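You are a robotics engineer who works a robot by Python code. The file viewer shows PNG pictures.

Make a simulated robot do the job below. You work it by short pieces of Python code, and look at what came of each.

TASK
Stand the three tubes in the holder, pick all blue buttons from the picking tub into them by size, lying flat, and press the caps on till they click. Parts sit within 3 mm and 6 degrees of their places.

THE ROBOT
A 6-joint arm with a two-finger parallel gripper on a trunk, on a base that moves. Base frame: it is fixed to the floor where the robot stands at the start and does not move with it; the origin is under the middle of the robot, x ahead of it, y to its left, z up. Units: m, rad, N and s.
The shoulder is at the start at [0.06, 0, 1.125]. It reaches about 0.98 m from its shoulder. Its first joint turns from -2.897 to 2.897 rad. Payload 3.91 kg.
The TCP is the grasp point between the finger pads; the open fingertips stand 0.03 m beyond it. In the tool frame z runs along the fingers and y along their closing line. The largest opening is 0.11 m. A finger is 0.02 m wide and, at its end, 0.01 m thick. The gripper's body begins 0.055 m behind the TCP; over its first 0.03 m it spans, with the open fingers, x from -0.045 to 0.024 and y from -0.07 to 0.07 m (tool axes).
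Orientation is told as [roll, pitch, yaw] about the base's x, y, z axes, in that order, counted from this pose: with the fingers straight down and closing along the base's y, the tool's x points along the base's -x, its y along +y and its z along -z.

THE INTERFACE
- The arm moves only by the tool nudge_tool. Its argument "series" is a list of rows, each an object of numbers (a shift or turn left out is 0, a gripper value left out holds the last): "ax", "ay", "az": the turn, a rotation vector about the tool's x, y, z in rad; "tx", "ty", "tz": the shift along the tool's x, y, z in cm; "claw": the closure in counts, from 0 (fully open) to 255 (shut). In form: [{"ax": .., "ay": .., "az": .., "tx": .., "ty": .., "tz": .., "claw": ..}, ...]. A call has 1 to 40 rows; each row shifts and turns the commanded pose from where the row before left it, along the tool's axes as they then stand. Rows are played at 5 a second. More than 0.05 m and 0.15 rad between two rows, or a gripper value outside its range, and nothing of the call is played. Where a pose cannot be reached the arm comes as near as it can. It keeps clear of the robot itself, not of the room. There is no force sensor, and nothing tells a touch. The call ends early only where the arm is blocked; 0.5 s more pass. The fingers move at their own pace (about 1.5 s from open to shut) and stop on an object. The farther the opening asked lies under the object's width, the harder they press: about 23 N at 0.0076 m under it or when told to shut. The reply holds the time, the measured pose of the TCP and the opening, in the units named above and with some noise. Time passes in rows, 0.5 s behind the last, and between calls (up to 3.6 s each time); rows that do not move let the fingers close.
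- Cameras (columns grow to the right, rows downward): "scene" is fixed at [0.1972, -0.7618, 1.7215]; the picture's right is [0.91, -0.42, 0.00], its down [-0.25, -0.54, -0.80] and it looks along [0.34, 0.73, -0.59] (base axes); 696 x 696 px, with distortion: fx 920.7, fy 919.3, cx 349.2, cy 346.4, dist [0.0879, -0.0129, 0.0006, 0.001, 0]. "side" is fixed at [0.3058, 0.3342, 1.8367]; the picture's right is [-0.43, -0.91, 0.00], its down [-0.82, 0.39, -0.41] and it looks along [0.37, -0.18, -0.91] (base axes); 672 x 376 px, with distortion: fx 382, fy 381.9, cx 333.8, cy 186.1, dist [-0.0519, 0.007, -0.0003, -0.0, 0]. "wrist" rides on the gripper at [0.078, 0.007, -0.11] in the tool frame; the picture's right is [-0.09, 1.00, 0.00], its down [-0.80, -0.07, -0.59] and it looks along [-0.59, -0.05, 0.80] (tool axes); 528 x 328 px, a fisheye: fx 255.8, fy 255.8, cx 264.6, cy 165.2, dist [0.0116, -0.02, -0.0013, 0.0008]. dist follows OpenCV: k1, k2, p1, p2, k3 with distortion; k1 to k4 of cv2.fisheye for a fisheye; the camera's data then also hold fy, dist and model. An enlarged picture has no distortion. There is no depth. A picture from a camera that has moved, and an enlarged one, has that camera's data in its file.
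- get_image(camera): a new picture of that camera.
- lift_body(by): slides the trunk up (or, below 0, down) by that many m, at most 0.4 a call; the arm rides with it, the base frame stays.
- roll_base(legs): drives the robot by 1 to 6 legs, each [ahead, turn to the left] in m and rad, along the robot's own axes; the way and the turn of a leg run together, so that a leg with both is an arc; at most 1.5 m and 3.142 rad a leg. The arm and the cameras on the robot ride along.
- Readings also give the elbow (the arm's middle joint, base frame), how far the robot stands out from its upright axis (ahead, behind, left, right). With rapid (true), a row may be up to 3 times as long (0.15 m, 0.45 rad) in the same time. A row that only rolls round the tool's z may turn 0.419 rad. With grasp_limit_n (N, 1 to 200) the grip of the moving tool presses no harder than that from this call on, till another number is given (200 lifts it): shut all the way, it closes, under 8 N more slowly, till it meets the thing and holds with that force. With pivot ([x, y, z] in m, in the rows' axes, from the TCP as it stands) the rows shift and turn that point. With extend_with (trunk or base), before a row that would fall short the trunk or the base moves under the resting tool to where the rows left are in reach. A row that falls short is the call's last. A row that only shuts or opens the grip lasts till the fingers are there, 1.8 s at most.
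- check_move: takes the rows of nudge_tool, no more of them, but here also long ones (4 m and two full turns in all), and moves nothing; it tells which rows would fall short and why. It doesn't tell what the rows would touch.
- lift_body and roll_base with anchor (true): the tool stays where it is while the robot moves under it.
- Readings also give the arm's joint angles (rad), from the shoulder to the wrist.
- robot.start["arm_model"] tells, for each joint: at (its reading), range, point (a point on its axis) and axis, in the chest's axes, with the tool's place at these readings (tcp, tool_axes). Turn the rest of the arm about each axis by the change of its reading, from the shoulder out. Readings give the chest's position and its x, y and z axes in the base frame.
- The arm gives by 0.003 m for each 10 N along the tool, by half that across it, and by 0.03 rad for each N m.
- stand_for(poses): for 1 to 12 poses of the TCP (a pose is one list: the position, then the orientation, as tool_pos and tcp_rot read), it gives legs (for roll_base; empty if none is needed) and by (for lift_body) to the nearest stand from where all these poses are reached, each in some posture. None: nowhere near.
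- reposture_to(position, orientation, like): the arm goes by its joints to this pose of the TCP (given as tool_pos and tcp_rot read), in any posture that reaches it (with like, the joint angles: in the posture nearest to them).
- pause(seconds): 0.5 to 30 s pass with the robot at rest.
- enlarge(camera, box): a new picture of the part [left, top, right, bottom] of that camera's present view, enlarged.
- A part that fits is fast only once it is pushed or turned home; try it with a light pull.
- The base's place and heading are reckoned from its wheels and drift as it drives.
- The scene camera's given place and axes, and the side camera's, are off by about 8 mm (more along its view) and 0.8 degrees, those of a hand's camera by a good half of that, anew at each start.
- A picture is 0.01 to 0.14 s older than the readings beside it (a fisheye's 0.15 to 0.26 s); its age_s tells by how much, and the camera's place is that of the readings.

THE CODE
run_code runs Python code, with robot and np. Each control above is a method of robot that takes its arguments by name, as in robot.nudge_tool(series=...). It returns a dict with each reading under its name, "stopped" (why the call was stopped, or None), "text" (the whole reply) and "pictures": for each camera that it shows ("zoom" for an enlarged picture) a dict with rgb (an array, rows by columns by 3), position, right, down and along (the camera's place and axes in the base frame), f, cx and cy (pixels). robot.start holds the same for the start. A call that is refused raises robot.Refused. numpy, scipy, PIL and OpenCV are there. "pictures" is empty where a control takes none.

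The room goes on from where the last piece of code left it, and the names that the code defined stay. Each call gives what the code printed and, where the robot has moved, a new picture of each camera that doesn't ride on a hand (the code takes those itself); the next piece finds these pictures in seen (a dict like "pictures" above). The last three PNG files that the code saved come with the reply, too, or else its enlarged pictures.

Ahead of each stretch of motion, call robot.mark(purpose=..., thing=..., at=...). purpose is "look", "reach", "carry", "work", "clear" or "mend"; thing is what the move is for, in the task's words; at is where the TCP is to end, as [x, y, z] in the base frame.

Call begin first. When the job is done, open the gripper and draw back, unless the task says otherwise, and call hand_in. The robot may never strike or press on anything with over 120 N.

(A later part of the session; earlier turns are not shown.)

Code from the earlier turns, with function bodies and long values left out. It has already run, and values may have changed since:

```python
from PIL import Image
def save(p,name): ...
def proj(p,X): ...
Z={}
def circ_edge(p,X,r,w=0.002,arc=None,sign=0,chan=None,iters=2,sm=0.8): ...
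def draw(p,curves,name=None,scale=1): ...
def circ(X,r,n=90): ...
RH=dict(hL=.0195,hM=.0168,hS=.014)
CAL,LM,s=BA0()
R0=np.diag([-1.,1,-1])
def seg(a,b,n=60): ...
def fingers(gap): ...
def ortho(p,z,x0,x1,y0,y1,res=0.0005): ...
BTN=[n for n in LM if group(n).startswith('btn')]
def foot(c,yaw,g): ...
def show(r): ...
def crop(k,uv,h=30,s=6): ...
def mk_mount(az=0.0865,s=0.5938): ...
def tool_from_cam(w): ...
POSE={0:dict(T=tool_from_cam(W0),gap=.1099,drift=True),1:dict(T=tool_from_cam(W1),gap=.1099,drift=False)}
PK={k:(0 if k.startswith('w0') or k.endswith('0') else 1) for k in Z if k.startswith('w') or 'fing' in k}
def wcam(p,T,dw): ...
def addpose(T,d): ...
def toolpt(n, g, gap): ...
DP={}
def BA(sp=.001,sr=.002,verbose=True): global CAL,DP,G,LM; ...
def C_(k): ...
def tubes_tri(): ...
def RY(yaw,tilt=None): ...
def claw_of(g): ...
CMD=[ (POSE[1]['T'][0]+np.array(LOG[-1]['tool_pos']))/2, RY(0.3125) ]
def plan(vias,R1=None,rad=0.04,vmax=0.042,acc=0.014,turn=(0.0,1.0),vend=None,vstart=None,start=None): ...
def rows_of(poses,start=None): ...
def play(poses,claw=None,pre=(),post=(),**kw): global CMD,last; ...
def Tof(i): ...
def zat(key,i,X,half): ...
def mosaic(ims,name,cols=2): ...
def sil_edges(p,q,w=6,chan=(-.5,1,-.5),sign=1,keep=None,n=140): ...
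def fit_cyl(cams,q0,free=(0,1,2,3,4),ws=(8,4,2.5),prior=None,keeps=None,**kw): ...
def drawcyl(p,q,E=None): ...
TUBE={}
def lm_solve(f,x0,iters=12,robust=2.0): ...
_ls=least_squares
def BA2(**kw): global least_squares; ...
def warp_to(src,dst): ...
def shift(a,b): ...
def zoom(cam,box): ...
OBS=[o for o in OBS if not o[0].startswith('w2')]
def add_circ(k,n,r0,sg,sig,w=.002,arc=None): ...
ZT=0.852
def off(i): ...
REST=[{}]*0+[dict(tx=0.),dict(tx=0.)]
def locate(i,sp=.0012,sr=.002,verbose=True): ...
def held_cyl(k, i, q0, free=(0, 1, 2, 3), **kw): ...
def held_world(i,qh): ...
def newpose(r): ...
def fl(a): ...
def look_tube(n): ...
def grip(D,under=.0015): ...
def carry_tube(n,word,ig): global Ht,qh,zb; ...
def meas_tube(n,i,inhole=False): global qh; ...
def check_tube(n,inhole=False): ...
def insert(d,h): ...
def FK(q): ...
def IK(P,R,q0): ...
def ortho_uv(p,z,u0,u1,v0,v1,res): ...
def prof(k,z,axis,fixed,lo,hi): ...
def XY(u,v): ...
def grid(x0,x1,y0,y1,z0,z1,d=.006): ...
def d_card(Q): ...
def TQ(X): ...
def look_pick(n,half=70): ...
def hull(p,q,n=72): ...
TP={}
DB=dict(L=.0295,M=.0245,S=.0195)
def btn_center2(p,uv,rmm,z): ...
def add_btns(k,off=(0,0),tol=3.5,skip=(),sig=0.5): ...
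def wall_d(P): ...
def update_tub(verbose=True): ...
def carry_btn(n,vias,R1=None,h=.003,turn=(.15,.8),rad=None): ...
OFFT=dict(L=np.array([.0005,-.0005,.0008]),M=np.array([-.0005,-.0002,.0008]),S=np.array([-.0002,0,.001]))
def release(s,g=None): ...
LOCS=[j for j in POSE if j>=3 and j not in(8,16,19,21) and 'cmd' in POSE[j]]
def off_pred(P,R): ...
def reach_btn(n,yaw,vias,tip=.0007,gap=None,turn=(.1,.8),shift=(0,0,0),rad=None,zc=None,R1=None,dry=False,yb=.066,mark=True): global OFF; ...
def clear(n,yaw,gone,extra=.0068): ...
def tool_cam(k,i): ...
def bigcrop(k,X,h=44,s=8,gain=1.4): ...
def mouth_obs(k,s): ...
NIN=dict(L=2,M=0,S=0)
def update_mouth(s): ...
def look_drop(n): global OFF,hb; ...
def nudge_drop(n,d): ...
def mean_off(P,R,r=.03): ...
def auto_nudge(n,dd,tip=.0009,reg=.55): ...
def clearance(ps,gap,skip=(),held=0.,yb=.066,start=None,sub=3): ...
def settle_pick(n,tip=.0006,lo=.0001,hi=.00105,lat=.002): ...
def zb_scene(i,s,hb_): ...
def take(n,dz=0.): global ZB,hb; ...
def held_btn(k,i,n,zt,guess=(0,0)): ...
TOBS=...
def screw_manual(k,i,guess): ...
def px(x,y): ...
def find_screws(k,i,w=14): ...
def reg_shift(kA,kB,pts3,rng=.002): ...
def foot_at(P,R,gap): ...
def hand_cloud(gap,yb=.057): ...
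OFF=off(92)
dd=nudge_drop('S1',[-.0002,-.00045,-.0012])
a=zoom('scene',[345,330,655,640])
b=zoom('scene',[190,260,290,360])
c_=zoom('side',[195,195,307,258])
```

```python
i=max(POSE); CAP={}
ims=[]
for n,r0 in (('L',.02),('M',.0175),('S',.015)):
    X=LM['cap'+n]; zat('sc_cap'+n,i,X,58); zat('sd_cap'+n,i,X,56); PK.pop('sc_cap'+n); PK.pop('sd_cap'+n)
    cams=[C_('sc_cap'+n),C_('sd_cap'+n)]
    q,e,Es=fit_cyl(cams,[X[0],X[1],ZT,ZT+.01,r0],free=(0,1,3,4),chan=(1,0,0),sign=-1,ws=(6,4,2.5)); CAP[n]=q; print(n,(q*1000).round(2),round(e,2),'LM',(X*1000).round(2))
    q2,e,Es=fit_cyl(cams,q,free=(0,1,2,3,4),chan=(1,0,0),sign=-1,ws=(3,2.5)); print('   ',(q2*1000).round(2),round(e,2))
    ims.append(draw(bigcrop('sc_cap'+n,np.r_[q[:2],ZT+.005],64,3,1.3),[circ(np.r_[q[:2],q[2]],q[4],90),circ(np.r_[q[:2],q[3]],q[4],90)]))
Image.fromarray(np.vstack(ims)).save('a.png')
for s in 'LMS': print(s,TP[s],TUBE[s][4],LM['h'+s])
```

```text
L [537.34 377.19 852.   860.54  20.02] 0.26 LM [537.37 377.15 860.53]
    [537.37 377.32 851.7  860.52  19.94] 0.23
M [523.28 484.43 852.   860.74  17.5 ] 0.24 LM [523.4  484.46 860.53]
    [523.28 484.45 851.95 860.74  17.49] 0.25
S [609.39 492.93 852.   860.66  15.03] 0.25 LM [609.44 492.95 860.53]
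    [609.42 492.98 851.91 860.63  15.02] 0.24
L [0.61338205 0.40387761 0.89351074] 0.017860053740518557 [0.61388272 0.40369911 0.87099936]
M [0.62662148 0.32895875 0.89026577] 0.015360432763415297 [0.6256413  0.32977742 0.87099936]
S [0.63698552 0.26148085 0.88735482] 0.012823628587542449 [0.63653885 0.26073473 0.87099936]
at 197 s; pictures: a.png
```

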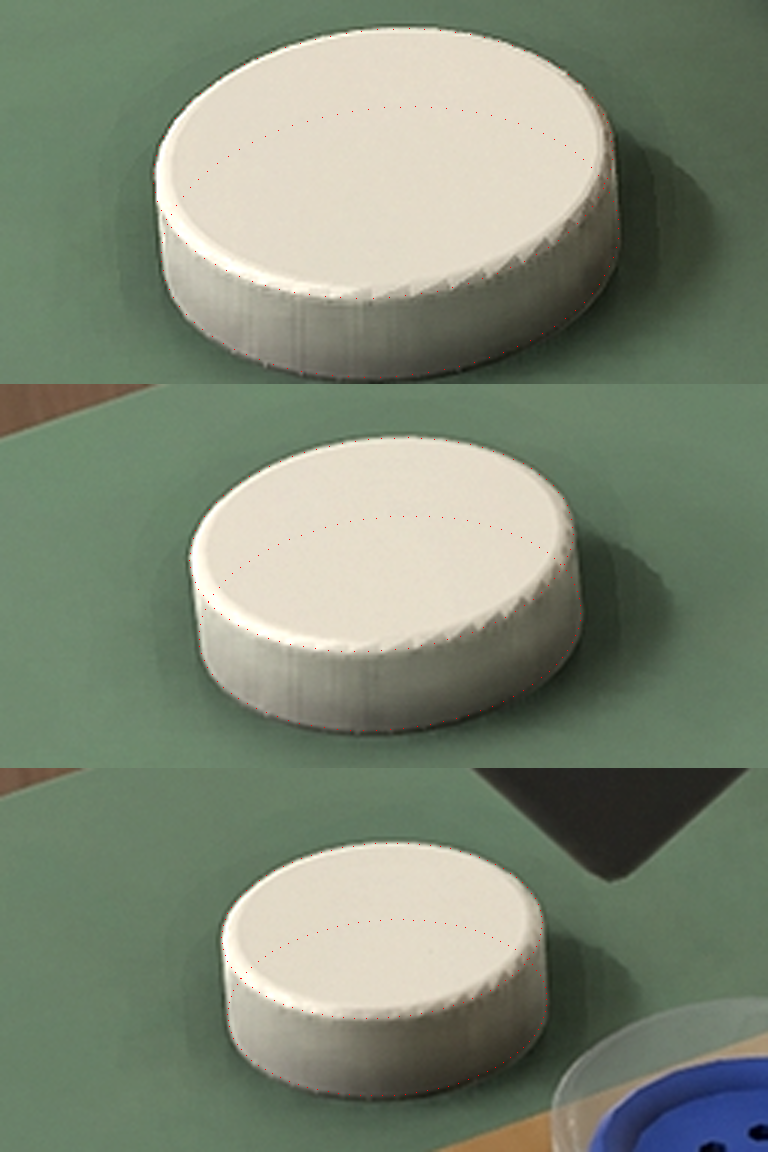

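```python
CW={'L':'large','M':'medium','S':'small'}; DC={'L':.040,'M':.035,'S':.030}
def look_cap(n):
    i=newpose(last); T=Tof(i); k='w%d_c'%i; zat(k,i,np.r_[CAP[n][:2],ZT+.005],62); zat('sc_g%d'%i,i,T[0],62)
    TOBS.extend(find_screws('sc_g%d'%i,i)); locate(i,verbose=False)
    q,e,Es=fit_cyl([C_(k)],CAP[n],free=(0,1),chan=(1,0,0),sign=-1,ws=(14,6,3)); print('cap in wrist',((q-CAP[n])*1000).round(2)[:2],round(e,2))
    OBS.append((k,'cap'+n,proj(C_(k),np.r_[q[:2],LM['cap'+n][2]])[0],.9)); locate(i); T=Tof(i)
    print('cap in tool',(T[1].T@(np.r_[CAP[n][:2],ZT]-T[0])*1000).round(2),'tip above table',round((T[0][2]-.03-ZT)*1000,2))
    mosaic([drawcyl(C_(k),CAP[n],Es[0])],'a.png'); save(Z['sc_g%d'%i],'b.png'); return i
def reach_cap(n,vias=(),tip=.0017,xo=.002,gap=None,zc=.94,dry=False):
    global OFF
    c=CMD[0].copy(); R1=RY(.15); X=np.r_[CAP[n][:2],ZT+tip]; OFF=off_pred(X,R1); gap=gap or DC[n]+.010
    e=X-R1@[xo,0,.03]-OFF
    V=[[c[0],c[1],zc]]+[[*v,zc] for v in vias]+[[e[0],e[1],zc],e]
    ps=plan(V,R1=R1,rad=[.012]+[.12]*len(vias)+[.022],acc=.011,vend=(.008,.005)); cl=clearance(ps[1:],gap,skip=(),yb=.057,start=ps[0]); print(len(ps),cl,'OFF',(OFF*1000).round(1))
    if dry: return ps
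    assert cl['card']>8 and cl['tubes']>4 and cl['reach']>-1
    robot.mark(purpose='reach',thing=CW[n]+' cap',at=fl(e+OFF))
    play(ps,claw=({1:claw_of(gap)} if abs(gap-last['finger_gap'])>.003 else None),post=REST)
    i=look_cap(n); LOCS.append(i); return i
i=reach_cap('L')
```

```text
10 {'reach': -0.0, 'roll': 1, 'card': 68.8, 'wall': 214.8, 'arm-card': 147.2, 'tubes': 17.1, 'tub': 140.9, 'btn': 180.3} OFF [0.1 0.2 0.9]
12 rows t 199.8 cmd [0.5393 0.3773 0.8828] | read-cmd [-0.1 -0.5 -1.2] [-2.3  1.7 -2. ] | cam-cmd [-1.   0.8 -1.3] [-3.1  3.9 -3.3] gap 0.05 
cap in wrist [-0.21  0.31] 0.28
locate 97 1 4 d [-0.9 -0.4 -0.   0.7 -1.1 -0.3] sd [0.12 0.15 0.18 1.65 1.4  1.61] max res 0.4 true-cmd [-0.86 -0.24  0.9 ]
cap in tool [ 0.95  0.35 31.68] tip above table 1.68
at 200 s; pictures: scene, side, a.png, b.png
```

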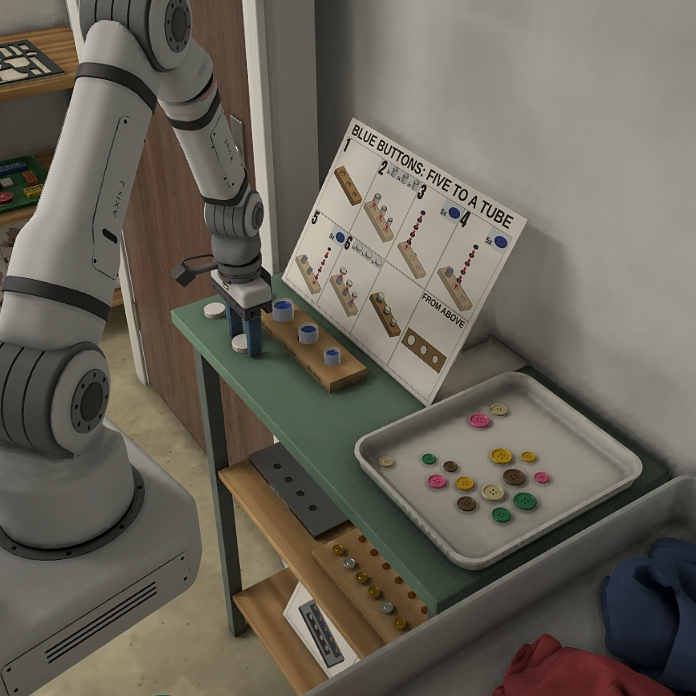

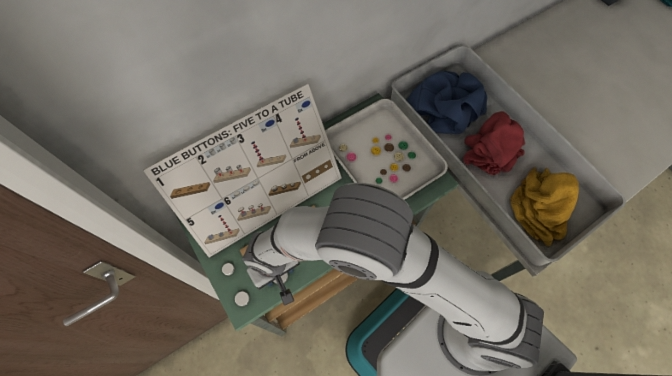

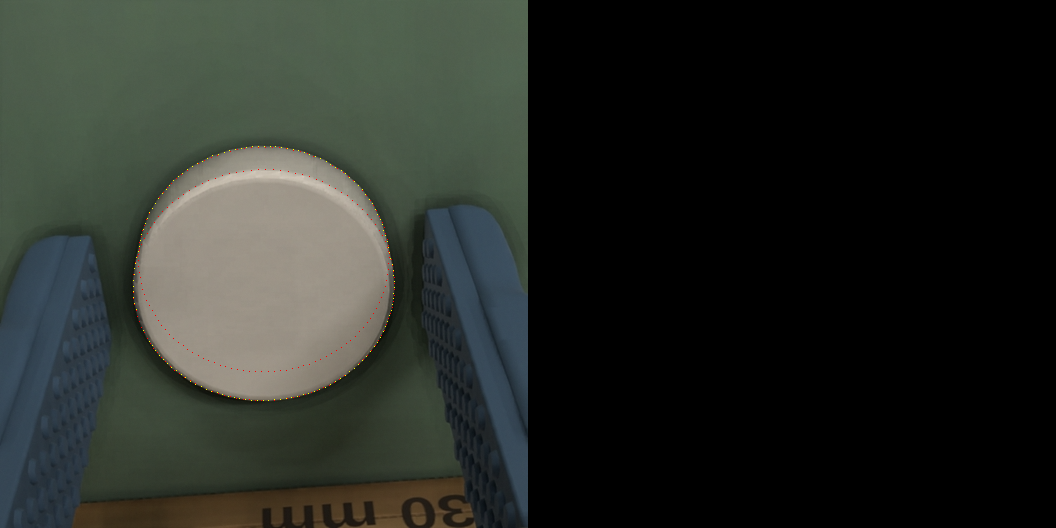

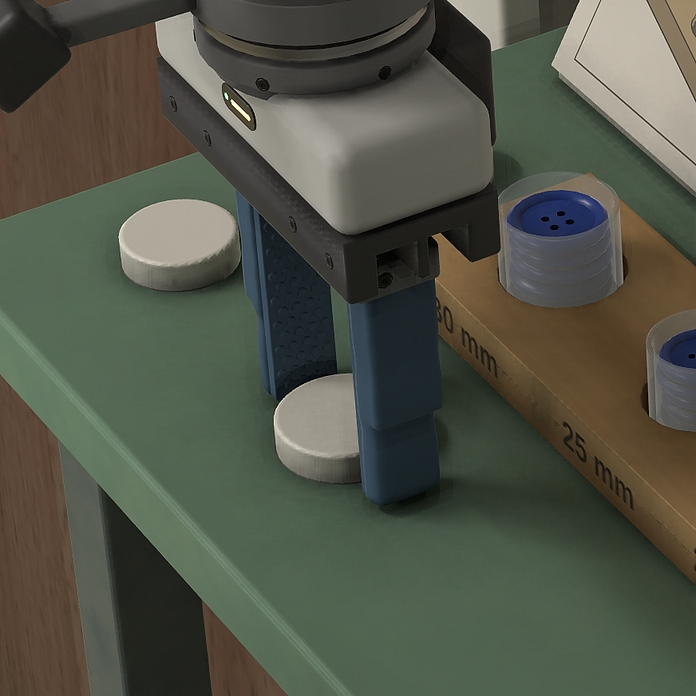

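```python
def take_cap(n,under=.0038):
    global HC
    j=max(POSE); c2=claw_of(DC[n]-under)
    r=play([],post=[dict(claw=c2-8),dict(claw=c2),dict(tx=0.)])
    i=newpose(r); DP[i]=DP[j].copy(); POSE[i]['T']=POSE[j]['T']; T=Tof(i); k='w%d_c'%i; zat(k,i,np.r_[CAP[n][:2],ZT+.005],62)
    q0=np.r_[(R0@T[1].T@(np.r_[CAP[n][:2],ZT]-T[0])),0,CAP[n][4]]; q0[3]=q0[2]+CAP[n][3]-ZT; q0[1]=0
    HC,e,im=held_cyl(k,i,q0,free=(0,1),chan=(1,0,-.3),sign=-1,ws=(10,5,3)); print('held cap',(HC*1000).round(2),round(e,2))
    mosaic([im],'a.png'); return r
r=take_cap('L')
```

```text
3 rows t 201.0 cmd [0.5393 0.3773 0.8828] | read-cmd [0.4 0.7 0.4] [-2.6  3.7 -2. ] | cam-cmd [-1.1 -1.3 -0.1] [-2.8  0.3 -3.9] gap 0.0395 
held cap [ -1.1    0.04 -31.68 -23.14  20.02] 0.52
at 201 s; pictures: scene, side, a.png
```

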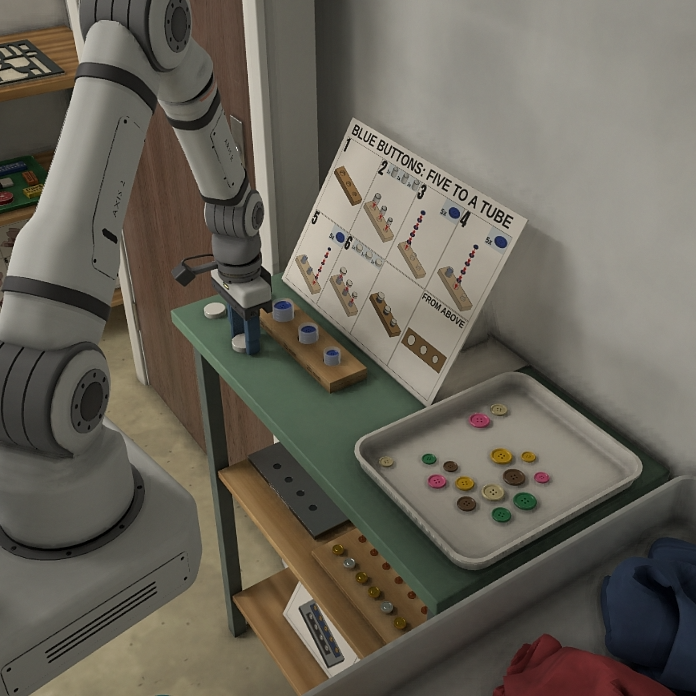

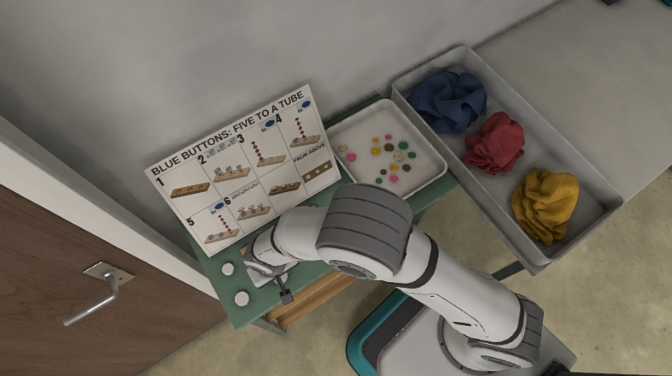

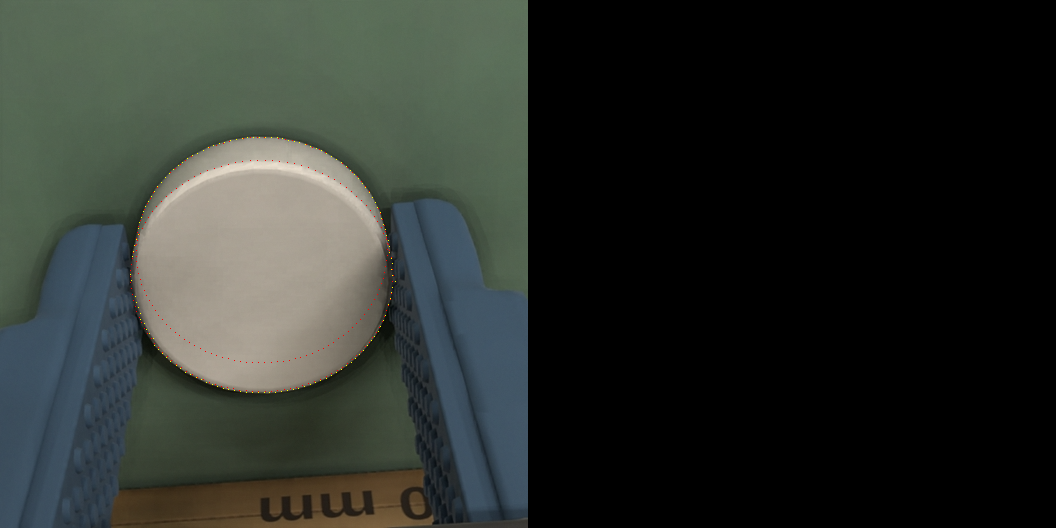

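```python
i=max(POSE); ims=[]
for s in 'LMS':
    h=LM['h'+s]; k='sc_mouth'+s; zat(k,i,h+[0,0,.01],58); PK.pop(k)
    q,e,Es=fit_cyl([C_(k)],[TP[s][0],TP[s][1],h[2]+.001,TP[s][2],TUBE[s][4]],free=(0,1),chan=(0,0,1),sign=-1,ws=(4,3,2.5),keeps=[lambda P,N:N[:,1]<.25])
    print(s,((q[:2]-TP[s][:2])*1000).round(2),round(e,2),'vs hole',((q[:2]-h[:2])*1000).round(2))
    ims.append(draw(bigcrop(k,TP[s]+[0,0,-.008],90,2,1.3),[circ(TP[s],TUBE[s][4],90),circ(np.r_[TP[s][:2],.871],TUBE[s][4],90)]))
Image.fromarray(np.vstack(ims)).save('a.png')
print({k:(v*1000).round(2) for k,v in OFFT.items()})
print([(j,(off(j)*1000).round(1)) for j in LOCS if np.linalg.norm(POSE[j]['cmd'][0][:2]-TP['L'][:2])<.02])
print([k for k in LM if k not in BTN])
```

```text
L [ 0.01 -0.02] 0.24 vs hole [-0.49  0.16]
M [0.09 0.19] 0.0 vs hole [ 1.07 -0.63]
S [0.07 0.09] 0.25 vs hole [0.52 0.84]
{'L': array([-0.22, -0.2 ,  0.36]), 'M': array([-0.61,  0.75,  0.38]), 'S': array([-1. , -0.1, -0.5])}
[(13, array([ 1.4, -1.2,  0.7])), (14, array([ 0.3, -0.3,  0.9])), (15, array([0.9, 0. , 0.8])), (20, array([-0.2, -0.3,  0.6])), (23, array([-0.2, -0.2, -0.3])), (27, array([-0.9, -1.1, -0.1])), (28, array([-0.3, -0.7,  0.6])), (32, array([0.1, 1.2, 0.7])), (33, array([ 0.1, -0.1,  0.7])), (37, array([-0.1, -0.3,  1.7]))]
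['cA', 'cB', 'cC', 'cD', 'capL', 'capM', 'capS', 'hL', 'hM', 'hS', 'mL', 'mM', 'mS']
at 201 s; pictures: a.png
```

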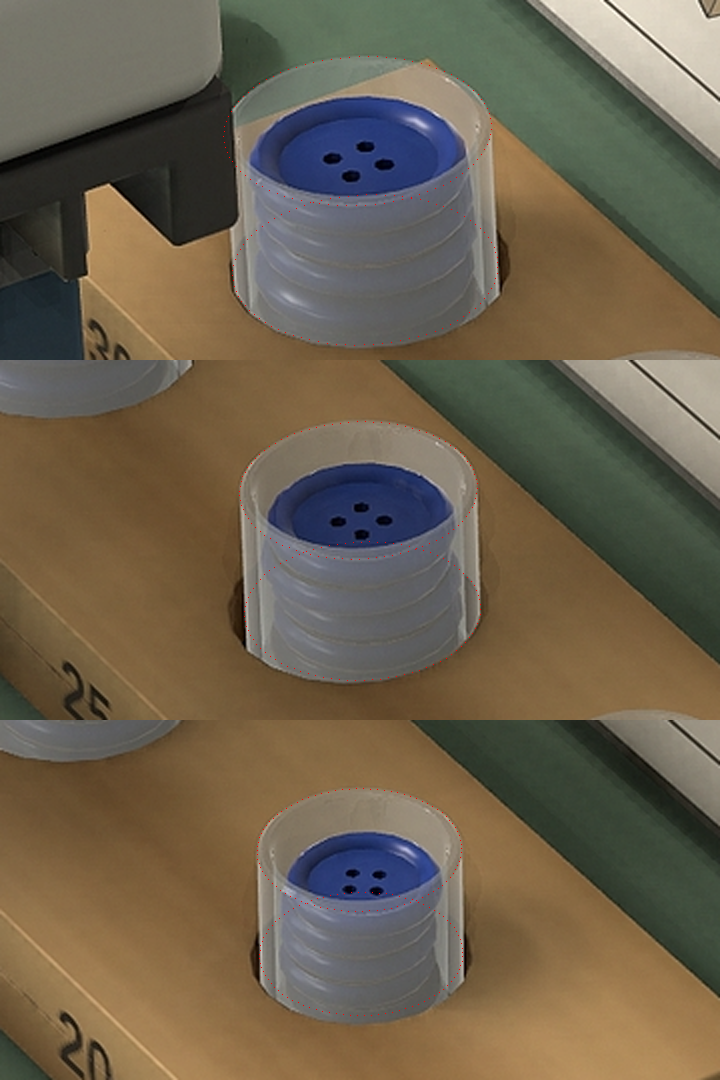

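```python
def cap_world(i):
    T=Tof(i); return T[0]+T[1]@R0.T@np.array([HC[0],HC[1],HC[2]])
def carry_cap(n,h=.002,zc=.94,vias=()):
    c=CMD[0].copy(); R1=CMD[1].copy()
    e=TP[n]+[0,0,h]-OFFT[n]-R1@R0.T@np.array(HC[:3])
    V=[[c[0],c[1],zc]]+[[*v,zc] for v in vias]+[[e[0],e[1],zc],e]
    ps=plan(V,R1=R1,rad=[.016]+[.1]*len(vias)+[.010],acc=.009,vstart=(.005,.008)); cl=clearance(ps,DC[n],skip=(),held=DC[n],yb=.057); print(len(ps),cl)
    for P,R in ps: print((P*1000).round(0),end=' ')
    assert cl['card']>8 and cl['tubes']>1
    robot.mark(purpose='carry',thing=CW[n]+' cap',at=fl(e+OFFT[n])); return play(ps,post=REST)
print(R0)
CAPGONE=['L']
def look_on(n,show=True):
    global OFF,HC
    OFF=OFFT[n].copy(); i=newpose(last); T=Tof(i); k='w%d_t'%i
    zat(k,i,T[0]+[0,0,-.038],62); zat('sc_g%d'%i,i,T[0]+[0,0,-.005],60); TOBS.extend(find_screws('sc_g%d'%i,i))
    if any(PK[o[0]]==i for o in TOBS): locate(i,verbose=False)
    for m in 'LMS':
        if m in CAPGONE: continue
        u=proj(wcam(POSE[i]['w'],Tof(i),CAL['wrist']),LM['cap'+m])[0]
        if 40<u[0]<490 and 5<u[1]<200 and np.linalg.norm(LM['cap'+m]-T[0])<.25: zat('w%d_%s'%(i,m),i,LM['cap'+m],50); add_circ('w%d_%s'%(i,m),'cap'+m,DC[m]/2-.0001,-1,1.2,w=.0022)
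    locate(i); return i
r=carry_cap('L'); i=look_on('L'); X=cap_world(i); print('cap-mouth',((X-TP['L'])*1000).round(2))
cs=[circ(TP['L'],TUBE['L'][4],120),(circ(X,.02,120),(255,255,0)),(circ(LM['hL'],.019,120),(0,255,0))]
save(dict(rgb=draw(C_('w%d_t'%i),cs)),'a.png'); save(dict(rgb=draw(bigcrop('sc_g%d'%i,TP['L']+[0,0,0],80,4,1.3),cs)),'b.png'); save(last['w'],'c.png')
```

```text
[[-1.  0.  0.]
 [ 0.  1.  0.]
 [ 0.  0. -1.]]
8 {'reach': -0.0, 'roll': 1, 'card': 64.0, 'wall': 211.9, 'arm-card': 142.3, 'tubes': 4.0, 'tub': 265.3, 'btn': 299.5}
[539. 377. 889.] [539. 377. 901.] [539. 377. 922.] [555. 383. 940.] [584. 393. 940.] [605. 401. 940.] [615. 404. 933.] [615. 404. 927.] 10 rows t 203.1 cmd [0.6147 0.4042 0.9268] | read-cmd [ 2.4  0.9 -1.5] [-2.6  3.7 -2. ] | cam-cmd [ 0.5  0.1 -1.1] [-3.5  1.8 -4.4] gap 0.0395 
w99_S capS [-0.51 -1.3   0.  ] D 30.03 0.036
locate 99 1 4 d [ 0.6  1.  -1.5  1.3 -1.2 -0.4] sd [0.21 0.43 0.35 1.54 1.49 1.49] max res 0.6 true-cmd [ 0.37  0.82 -1.16]
cap-mouth [0.54 0.97 0.49]
at 203 s; pictures: scene, side, a.png, b.png, c.png
```

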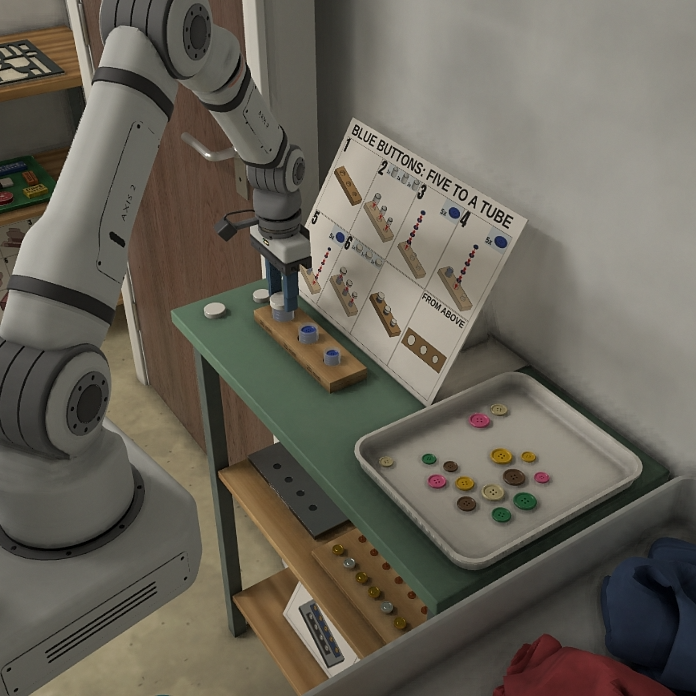

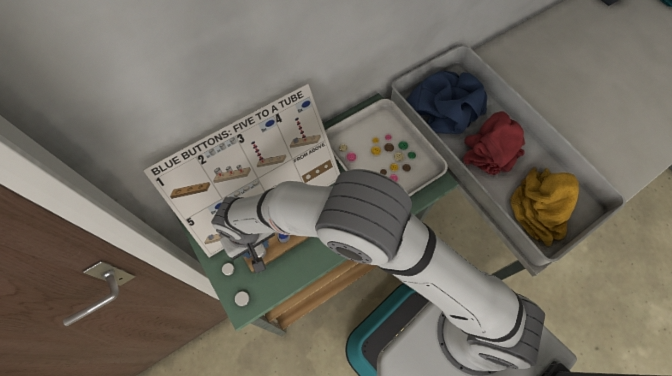

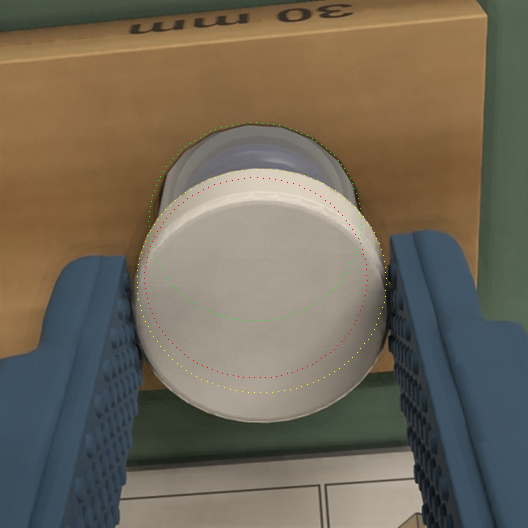

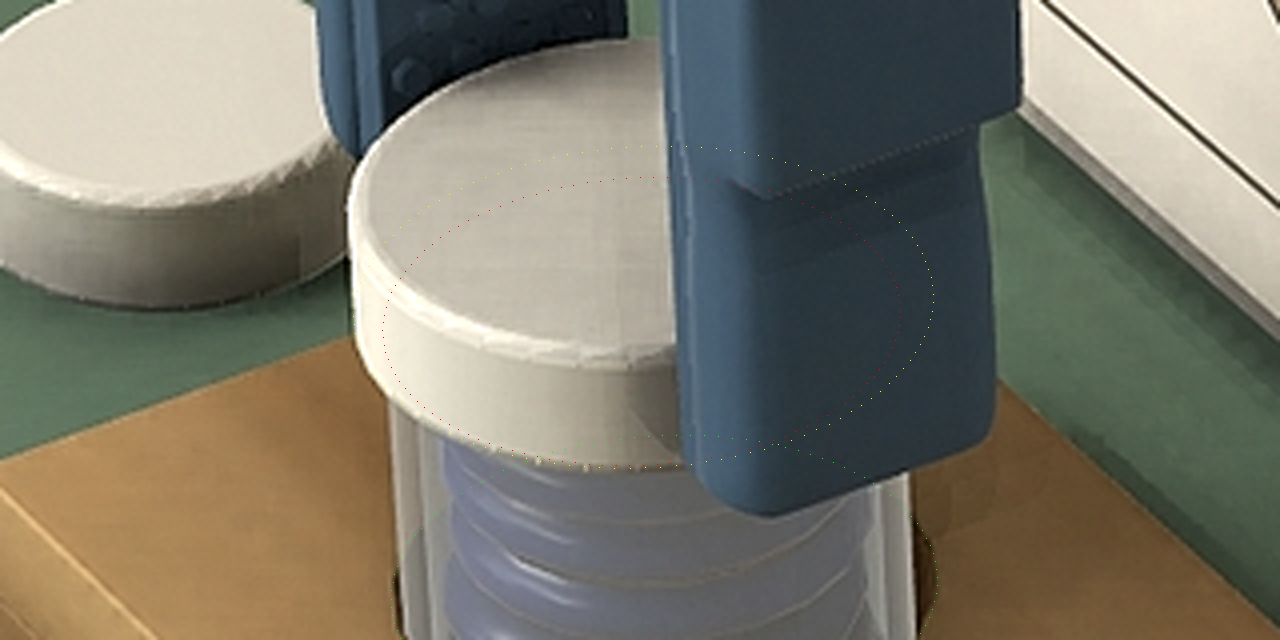

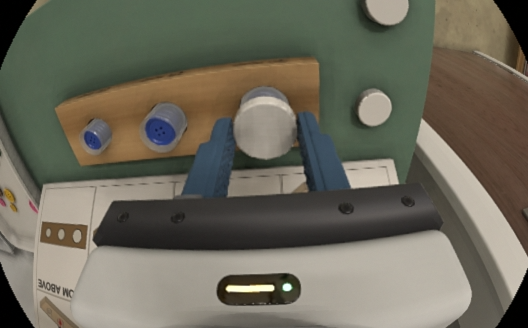

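```python
print(RH)
def hole_obs(k,s,R=None):
    p=C_(k); X=LM['h'+s].copy(); yaw=.15; R=R or RHOLE[s]
    for w in (.0014,.0008):
        _,r_,_,E1=circ_edge(p,X,R,w=w,chan=(1,0,-1),sign=1,arc=(np.pi+yaw-1.3,np.pi+yaw+1.3),iters=1)
        s_=_ls(lambda c:(np.linalg.norm(E1[:,:2]-c,axis=1)-R)*1000,X[:2],loss='cauchy',f_scale=.1,x_scale=.001); X[:2]=s_.x
    return X,np.median(np.abs(s_.fun)),r_
RHOLE={'L':.0189,'M':.0164,'S':.0139}
i=99
print(hole_obs('w99_t','L'))
for j in (94,95,89): print(j,hole_obs('w%d_t'%j,'S'),LM['hS'])
for j in (37,33,32): 
    X,e,r_=hole_obs('w%d_t'%j,'L'); print(j,((X-LM['hL'])*1000).round(2),e,r_)
X,e,r_=hole_obs('w99_t','L'); print(((X-LM['hL'])*1000).round(2),e,r_)
```

```text
{'hL': 0.0195, 'hM': 0.0168, 'hS': 0.014}
(array([0.61413493, 0.4040988 , 0.87099936]), np.float64(0.08385566157417812), np.float64(0.018450939483069327))
94 (array([0.6368083 , 0.2608518 , 0.87099936]), np.float64(0.04813556514476902), np.float64(0.013765749071654263)) [0.63653885 0.26073473 0.87099936]
95 (array([0.63671197, 0.26085752, 0.87099936]), np.float64(0.047826048054310476), np.float64(0.013727190140356362)) [0.63653885 0.26073473 0.87099936]
89 (array([0.63672667, 0.26095822, 0.87099936]), np.float64(0.05146241239904238), np.float64(0.013761543837852486)) [0.63653885 0.26073473 0.87099936]
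37 [0.25 0.05 0.  ] 0.0684137391273841 0.0186362927136616
33 [0.34 0.02 0.  ] 0.06823636354417323 0.01860947159775139
32 [0.33 0.05 0.  ] 0.0666391531403028 0.018596078674721905
[0.25 0.4  0.  ] 0.08385566157417812 0.018450939483069327
at 203 s; pictures: none, as the robot has not moved
```

```python
HB={'L':np.array([.0003,.00004,0]),'S':np.array([.00022,.00015,0])}
JM=[j for j in LOCS if np.linalg.norm(POSE[j]['cmd'][0][:2]-TP['M'][:2])<.02 and 'w%d_t'%j in Z and j>40]
v=np.array([hole_obs('w%d_t'%j,'M')[0]-LM['hM'] for j in JM]); print(JM,(v*1000).round(2)[:,:2].tolist()); HB['M']=np.median(v,0)
def refine_on(n,i,tube=True):
    global HC
    k='w%d_t'%i; OBS[:]=[o for o in OBS if not(o[0]==k)]
    X,e,r_=hole_obs(k,n); OBS.append((k,'h'+n,proj(C_(k),X-HB[n])[0],.8)); locate(i); T=Tof(i)
    q,e,im=held_cyl(k,i,HC,free=(0,1),chan=(1,1,0),sign=-1,ws=(5,3,2),keeps=[lambda P,N:np.abs(N[:,0])<.8]); print('held cap',(q*1000).round(2),round(e,2))
    Xc=cap_world(i); print('cap - mouth (pose)',((Xc-TP[n])*1000).round(2))
    # tube sides in the wrist picture
    qt,e,Es=fit_cyl([C_(k)],[TP[n][0],TP[n][1],.872,TP[n][2],TUBE[n][4]],free=(1,),chan=(0,0,1),sign=-1,ws=(4,2.5),keeps=[lambda P,N:(np.abs(N[:,0])>.9)&(P[:,1]<proj(C_(k),TP[n]-[0,0,.013])[0][1])]); print('tube sides in wrist dy',((qt[1]-TP[n][1])*1000).round(2),len(Es[0]),round(e,2))
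    # cap outline in the scene picture
    ks='sc_g%d'%i; u0=proj(C_(ks),Xc)[0][0]
    qs,e,Es2=fit_cyl([C_(ks)],[Xc[0],Xc[1],Xc[2],Xc[2]+HC[3]-HC[2],HC[4]],free=(0,1),chan=(1,1,0),sign=-1,ws=(5,3,2),keeps=[lambda P,N:P[:,0]<u0-3]); print('cap in scene vs pose',((qs[:2]-Xc[:2])*1000).round(2),round(e,2))
    cs=[circ(TP[n],TUBE[n][4],120),(circ(Xc,HC[4],120),(255,255,0))]
    a=draw(C_(k),cs)
    for u,v in Es[0]: a[int(round(v)),int(round(u))]=(0,255,0)
    b=draw(bigcrop(ks,TP[n]+[0,0,0],66,4,1.3),cs)
    Image.fromarray(np.hstack([a,b[:528]])).save('a.png'); return Xc-TP[n]
dd=refine_on('L',99); LOCS.append(99)
```

```text
[42, 43, 44, 45, 49, 50, 54, 55, 59, 60, 64] [[0.4, 0.15], [0.3, 0.11], [0.19, 0.11], [0.19, 0.0], [0.32, 0.14], [0.3, 0.14], [0.34, 0.11], [0.28, 0.13], [0.34, 0.44], [0.33, 0.61], [0.15, 0.09]]
locate 99 2 4 d [ 0.5  0.7 -1.2  1.8 -1.4 -0.2] sd [0.11 0.17 0.19 1.44 1.1  1.42] max res 1.1 true-cmd [ 0.25  0.47 -0.89]
held cap [ -1.2   -0.05 -31.68 -23.14  20.02] 0.22
cap - mouth (pose) [0.43 0.63 0.76]
tube sides in wrist dy 0.11 17 0.65
cap in scene vs pose [-0.03  0.18] 0.49
at 203 s; pictures: a.png
```

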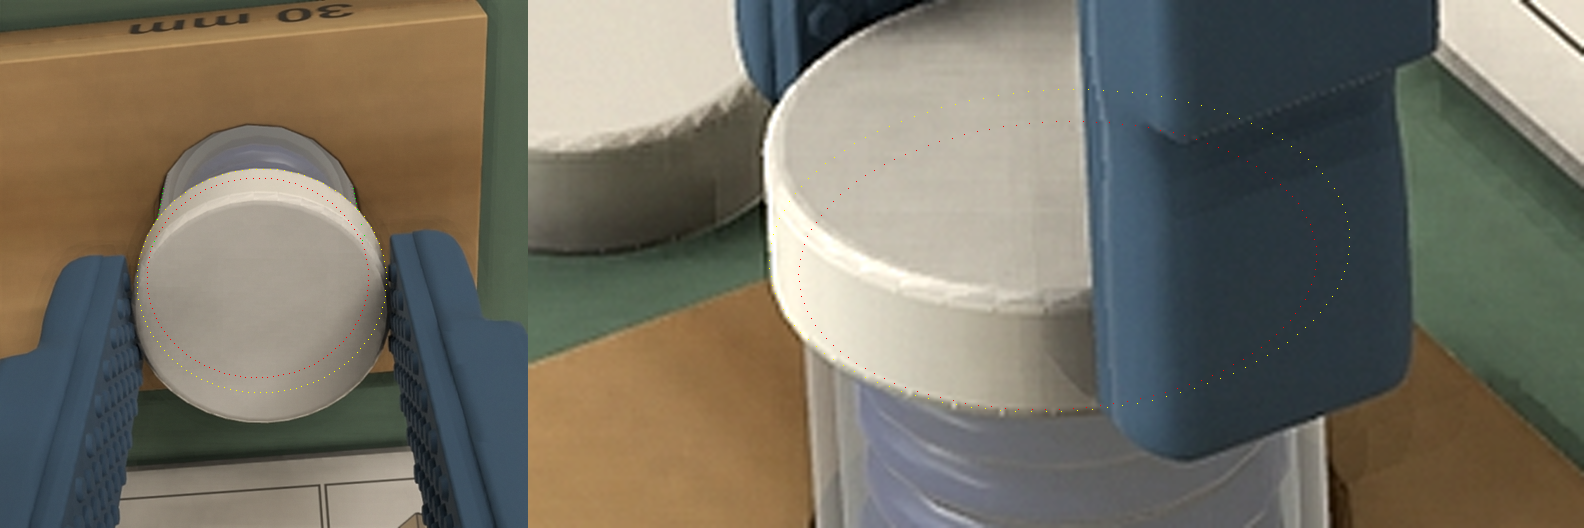

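```python
c=CMD[0].copy(); R1=CMD[1].copy()
robot.mark(purpose='work',thing='large cap',at=fl(c+OFFT['L']+[0,0,-.009]))
d=np.array([-.00025,-.00035,0])
r=play([(c+d+[0,0,-.0002],R1),(c+d+[0,0,-.0016],R1),(c+d+[0,0,-.003],R1),(c+d+[0,0,-.0045],R1)],post=REST)
i=look_on('L'); dd=refine_on('L',i)
```

```text
6 rows t 204.4 cmd [0.6144 0.4039 0.9223] | read-cmd [ 1.5 -0.3 -1.6] [-2.6  3.7 -2. ] | cam-cmd [-1.2 -0.6 -1.8] [-3.1  1.4 -4.5] gap 0.0395 
w100_S capS [ 0.15 -0.62  0.  ] D 30.06 0.033
locate 100 1 4 d [-0.1  0.3 -1.3  0.7  0.7  0.4] sd [0.21 0.43 0.35 1.52 1.5  1.48] max res 0.3 true-cmd [-0.35  0.14 -0.97]
locate 100 2 4 d [-0.3  0.1 -1.1  1.1  1.2  0.3] sd [0.11 0.16 0.18 1.41 1.12 1.41] max res 0.7 true-cmd [-0.49 -0.13 -0.79]
held cap [ -1.2   -0.07 -31.68 -23.14  20.02] 0.19
cap - mouth (pose) [-0.64 -0.33 -3.64]
tube sides in wrist dy -0.08 11 0.62
cap in scene vs pose [0.25 0.34] 0.48
at 204 s; pictures: scene, side, a.png
```

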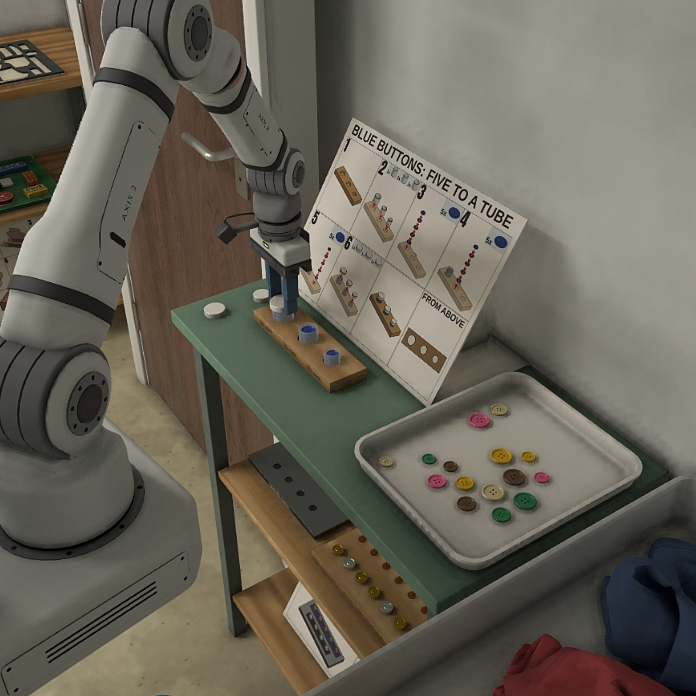

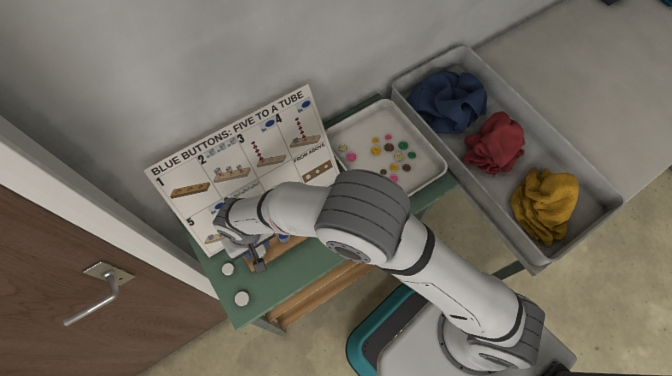

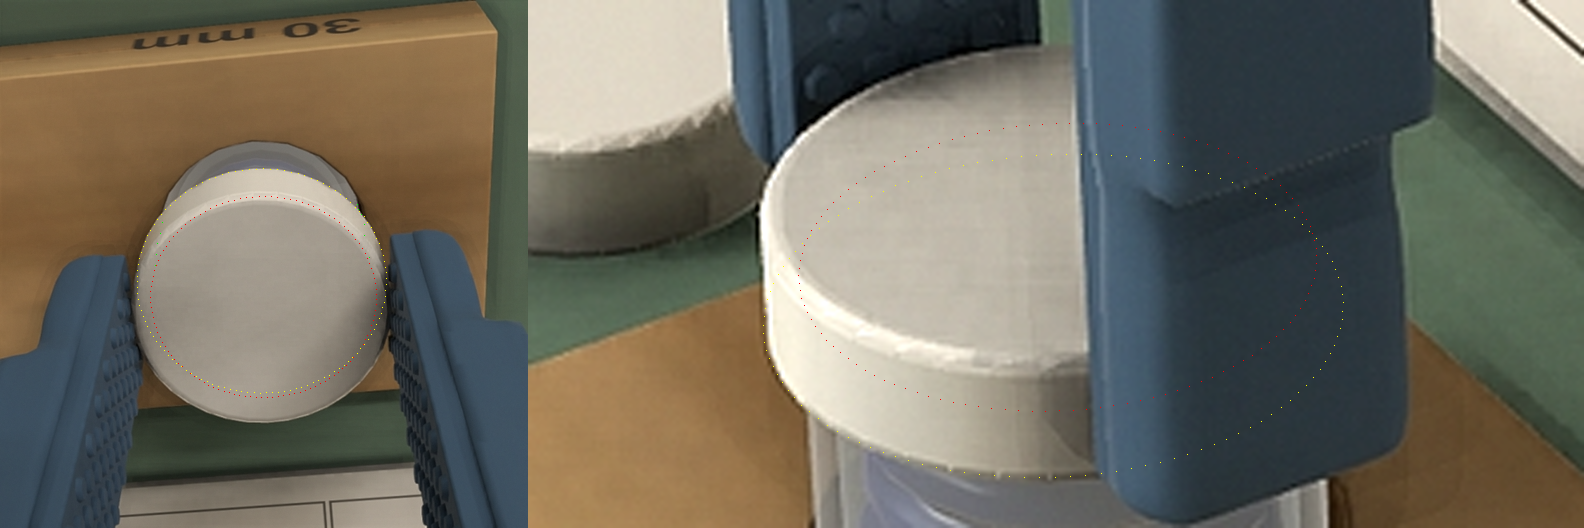

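```python
c=CMD[0].copy(); R1=CMD[1].copy(); d=np.array([.0002,.0001,0])
r=play([(c+d+[0,0,-z],R1) for z in (.002,.004,.006,.008)],post=REST)
i=look_on('L'); dd=refine_on('L',i)
```

```text
6 rows t 205.8 cmd [0.6146 0.404  0.9143] | read-cmd [1.4 0.8 2. ] [ 1.1 -0.8  0. ] | cam-cmd [-0.  -0.   2.8] [ 1.1 -2.4 -3. ] gap 0.0396 
w101_S capS [0.02 0.33 0.  ] D 30.05 0.04
locate 101 1 4 d [ 0.4  0.8  3.7 -0.   0.2 -0.8] sd [0.21 0.43 0.35 1.52 1.5  1.48] max res 0.3 true-cmd [0.17 0.6  4.05]
locate 101 2 4 d [ 0.3  0.7  3.8  0.1  0.3 -0.8] sd [0.11 0.16 0.18 1.38 1.13 1.41] max res 0.3 true-cmd [0.13 0.5  4.12]
held cap [ -1.15  -0.04 -31.68 -23.14  20.02] 0.19
cap - mouth (pose) [ 0.34  0.49 -6.74]
tube sides in wrist dy -0.3 15 0.63
cap in scene vs pose [0.08 0.66] 0.41
at 206 s; pictures: scene, side, a.png
```

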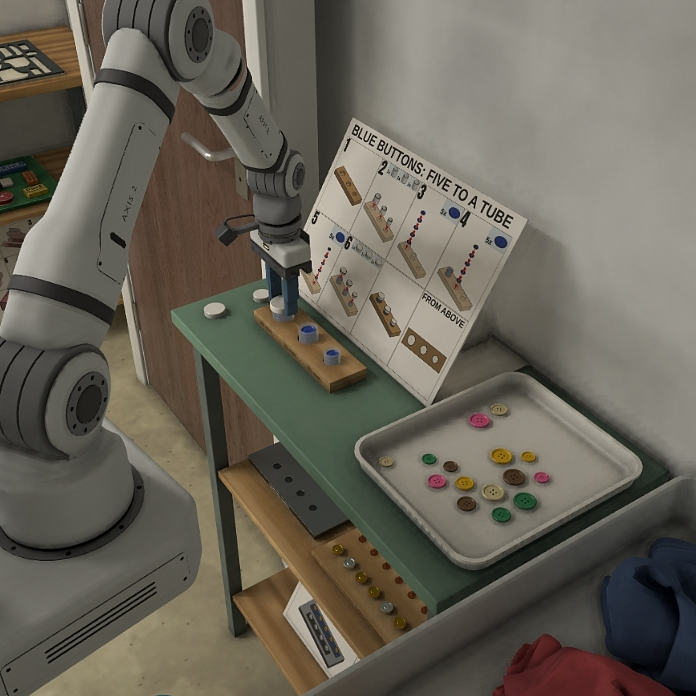

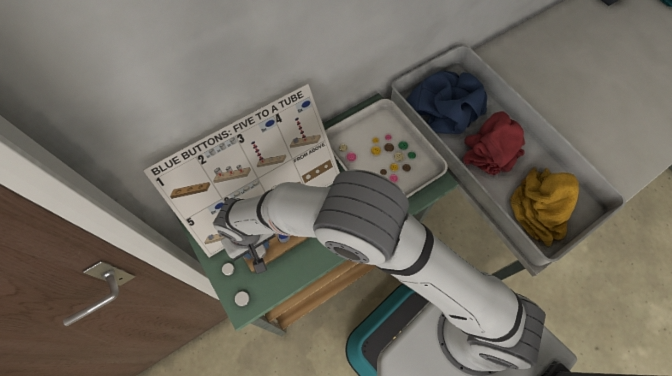

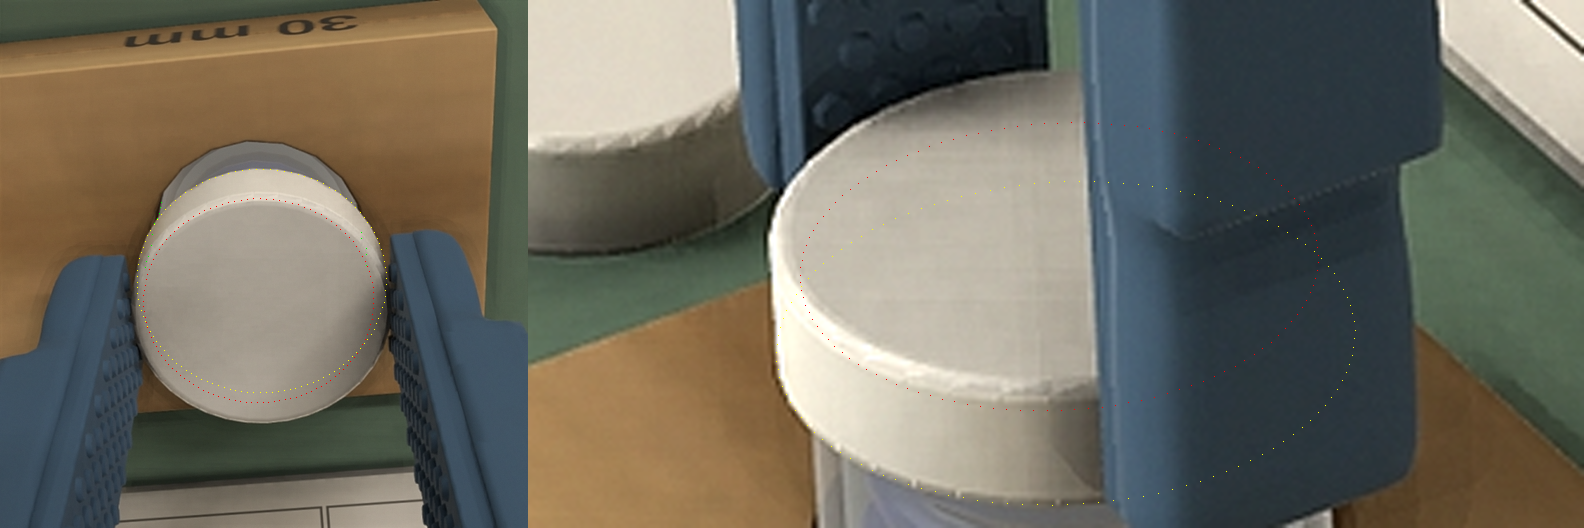

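```python
c=CMD[0].copy(); R1=CMD[1].copy()
r=play([(c+[0,0,-z],R1) for z in (.0015,.003)],post=REST)
i=look_on('L'); dd=refine_on('L',i)
```

```text
4 rows t 206.7 cmd [0.6146 0.404  0.9113] | read-cmd [0.2 0.6 3.5] [ 1.4 -2.8  0. ] | cam-cmd [-0.2  0.1  2.6] [ 2.3 -3.2 -2.7] gap 0.0395 
w102_S capS [-0.32  0.43  0.  ] D 29.97 0.035
locate 102 1 4 d [ 0.1  0.7  4.   0.4 -0.9 -1.5] sd [0.21 0.43 0.35 1.52 1.53 1.5 ] max res 0.5 true-cmd [-0.1   0.46  4.4 ]
locate 102 2 4 d [ 0.   0.4  4.2  0.7 -1.1 -1.3] sd [0.11 0.16 0.18 1.38 1.15 1.42] max res 0.5 true-cmd [-0.18  0.24  4.58]
held cap [ -0.48  -0.17 -31.68 -23.14  20.02] 0.33
cap - mouth (pose) [ 0.12  0.28 -9.28]
tube sides in wrist dy -0.5 12 0.65
cap in scene vs pose [-0.2   0.33] 0.39
at 207 s; pictures: scene, side, a.png
```

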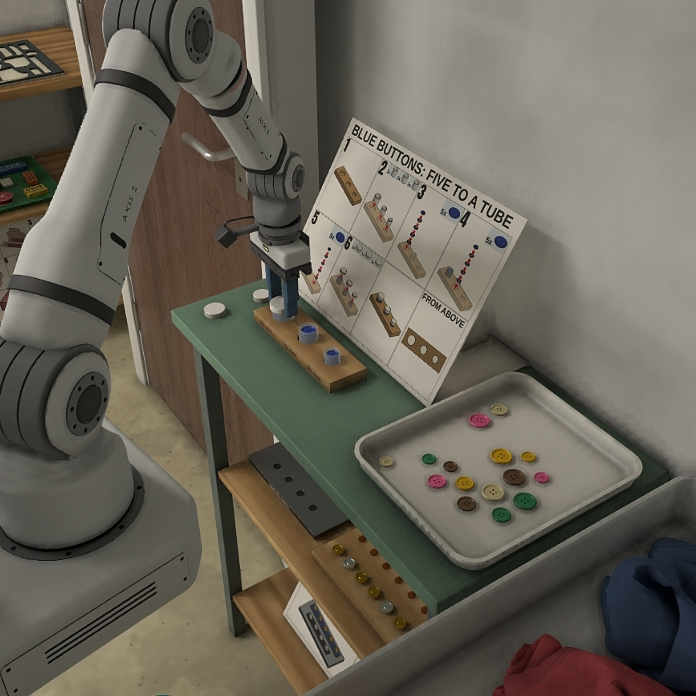

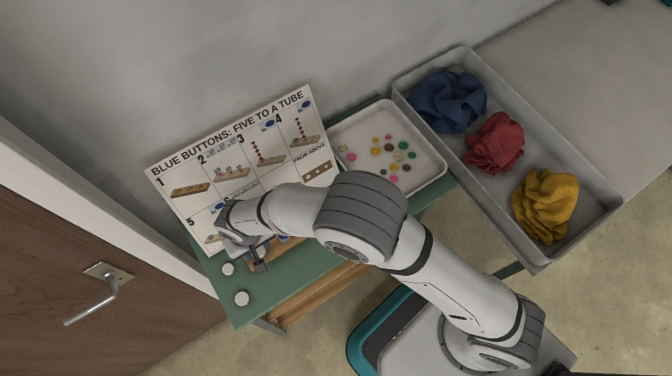

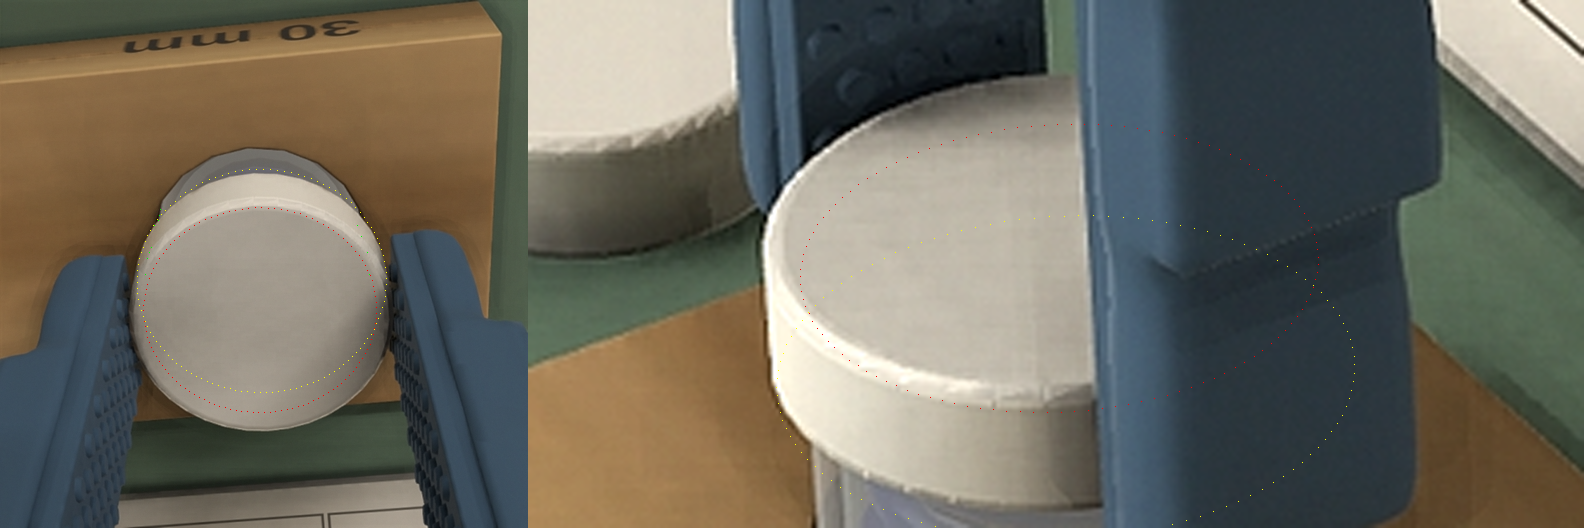

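```python
def side_view(n,key,h=100,s=3,dz=-.008):
    i=max(POSE); zat(key,i,LM['h'+n]+[0,0,.012],58); PK.pop(key); return bigcrop(key,np.r_[LM['h'+n][:2],TP[n][2]+dz],h,s,1.3)
A=side_view('L','sc_pullL0')
c=CMD[0].copy(); R1=CMD[1].copy()
r=play([(c+[0,0,z],R1) for z in (.003,.0055,.0075)],post=REST)
i=look_on('L')
B=side_view('L','sc_pullL1')
Image.fromarray(np.hstack([np.asarray(A['rgb'])[:,250:950],np.asarray(B['rgb'])[:,250:950]])).save('a.png')
```

```text
5 rows t 207.8 cmd [0.6146 0.404  0.9188] | read-cmd [ 0.4 -0.6 -1.2] [-0.3  2.  -1. ] | cam-cmd [-1.9  0.4 -0.9] [ 0.   2.1 -2.8] gap 0.0395 
w103_S capS [-0.27  0.12  0.  ] D 30.08 0.038
locate 103 1 4 d [-0.6  0.1  0.2  0.2 -1.  -1.2] sd [0.21 0.43 0.34 1.51 1.52 1.5 ] max res 0.4 true-cmd [-0.83 -0.13  0.52]
at 208 s; pictures: scene, side, a.png
```

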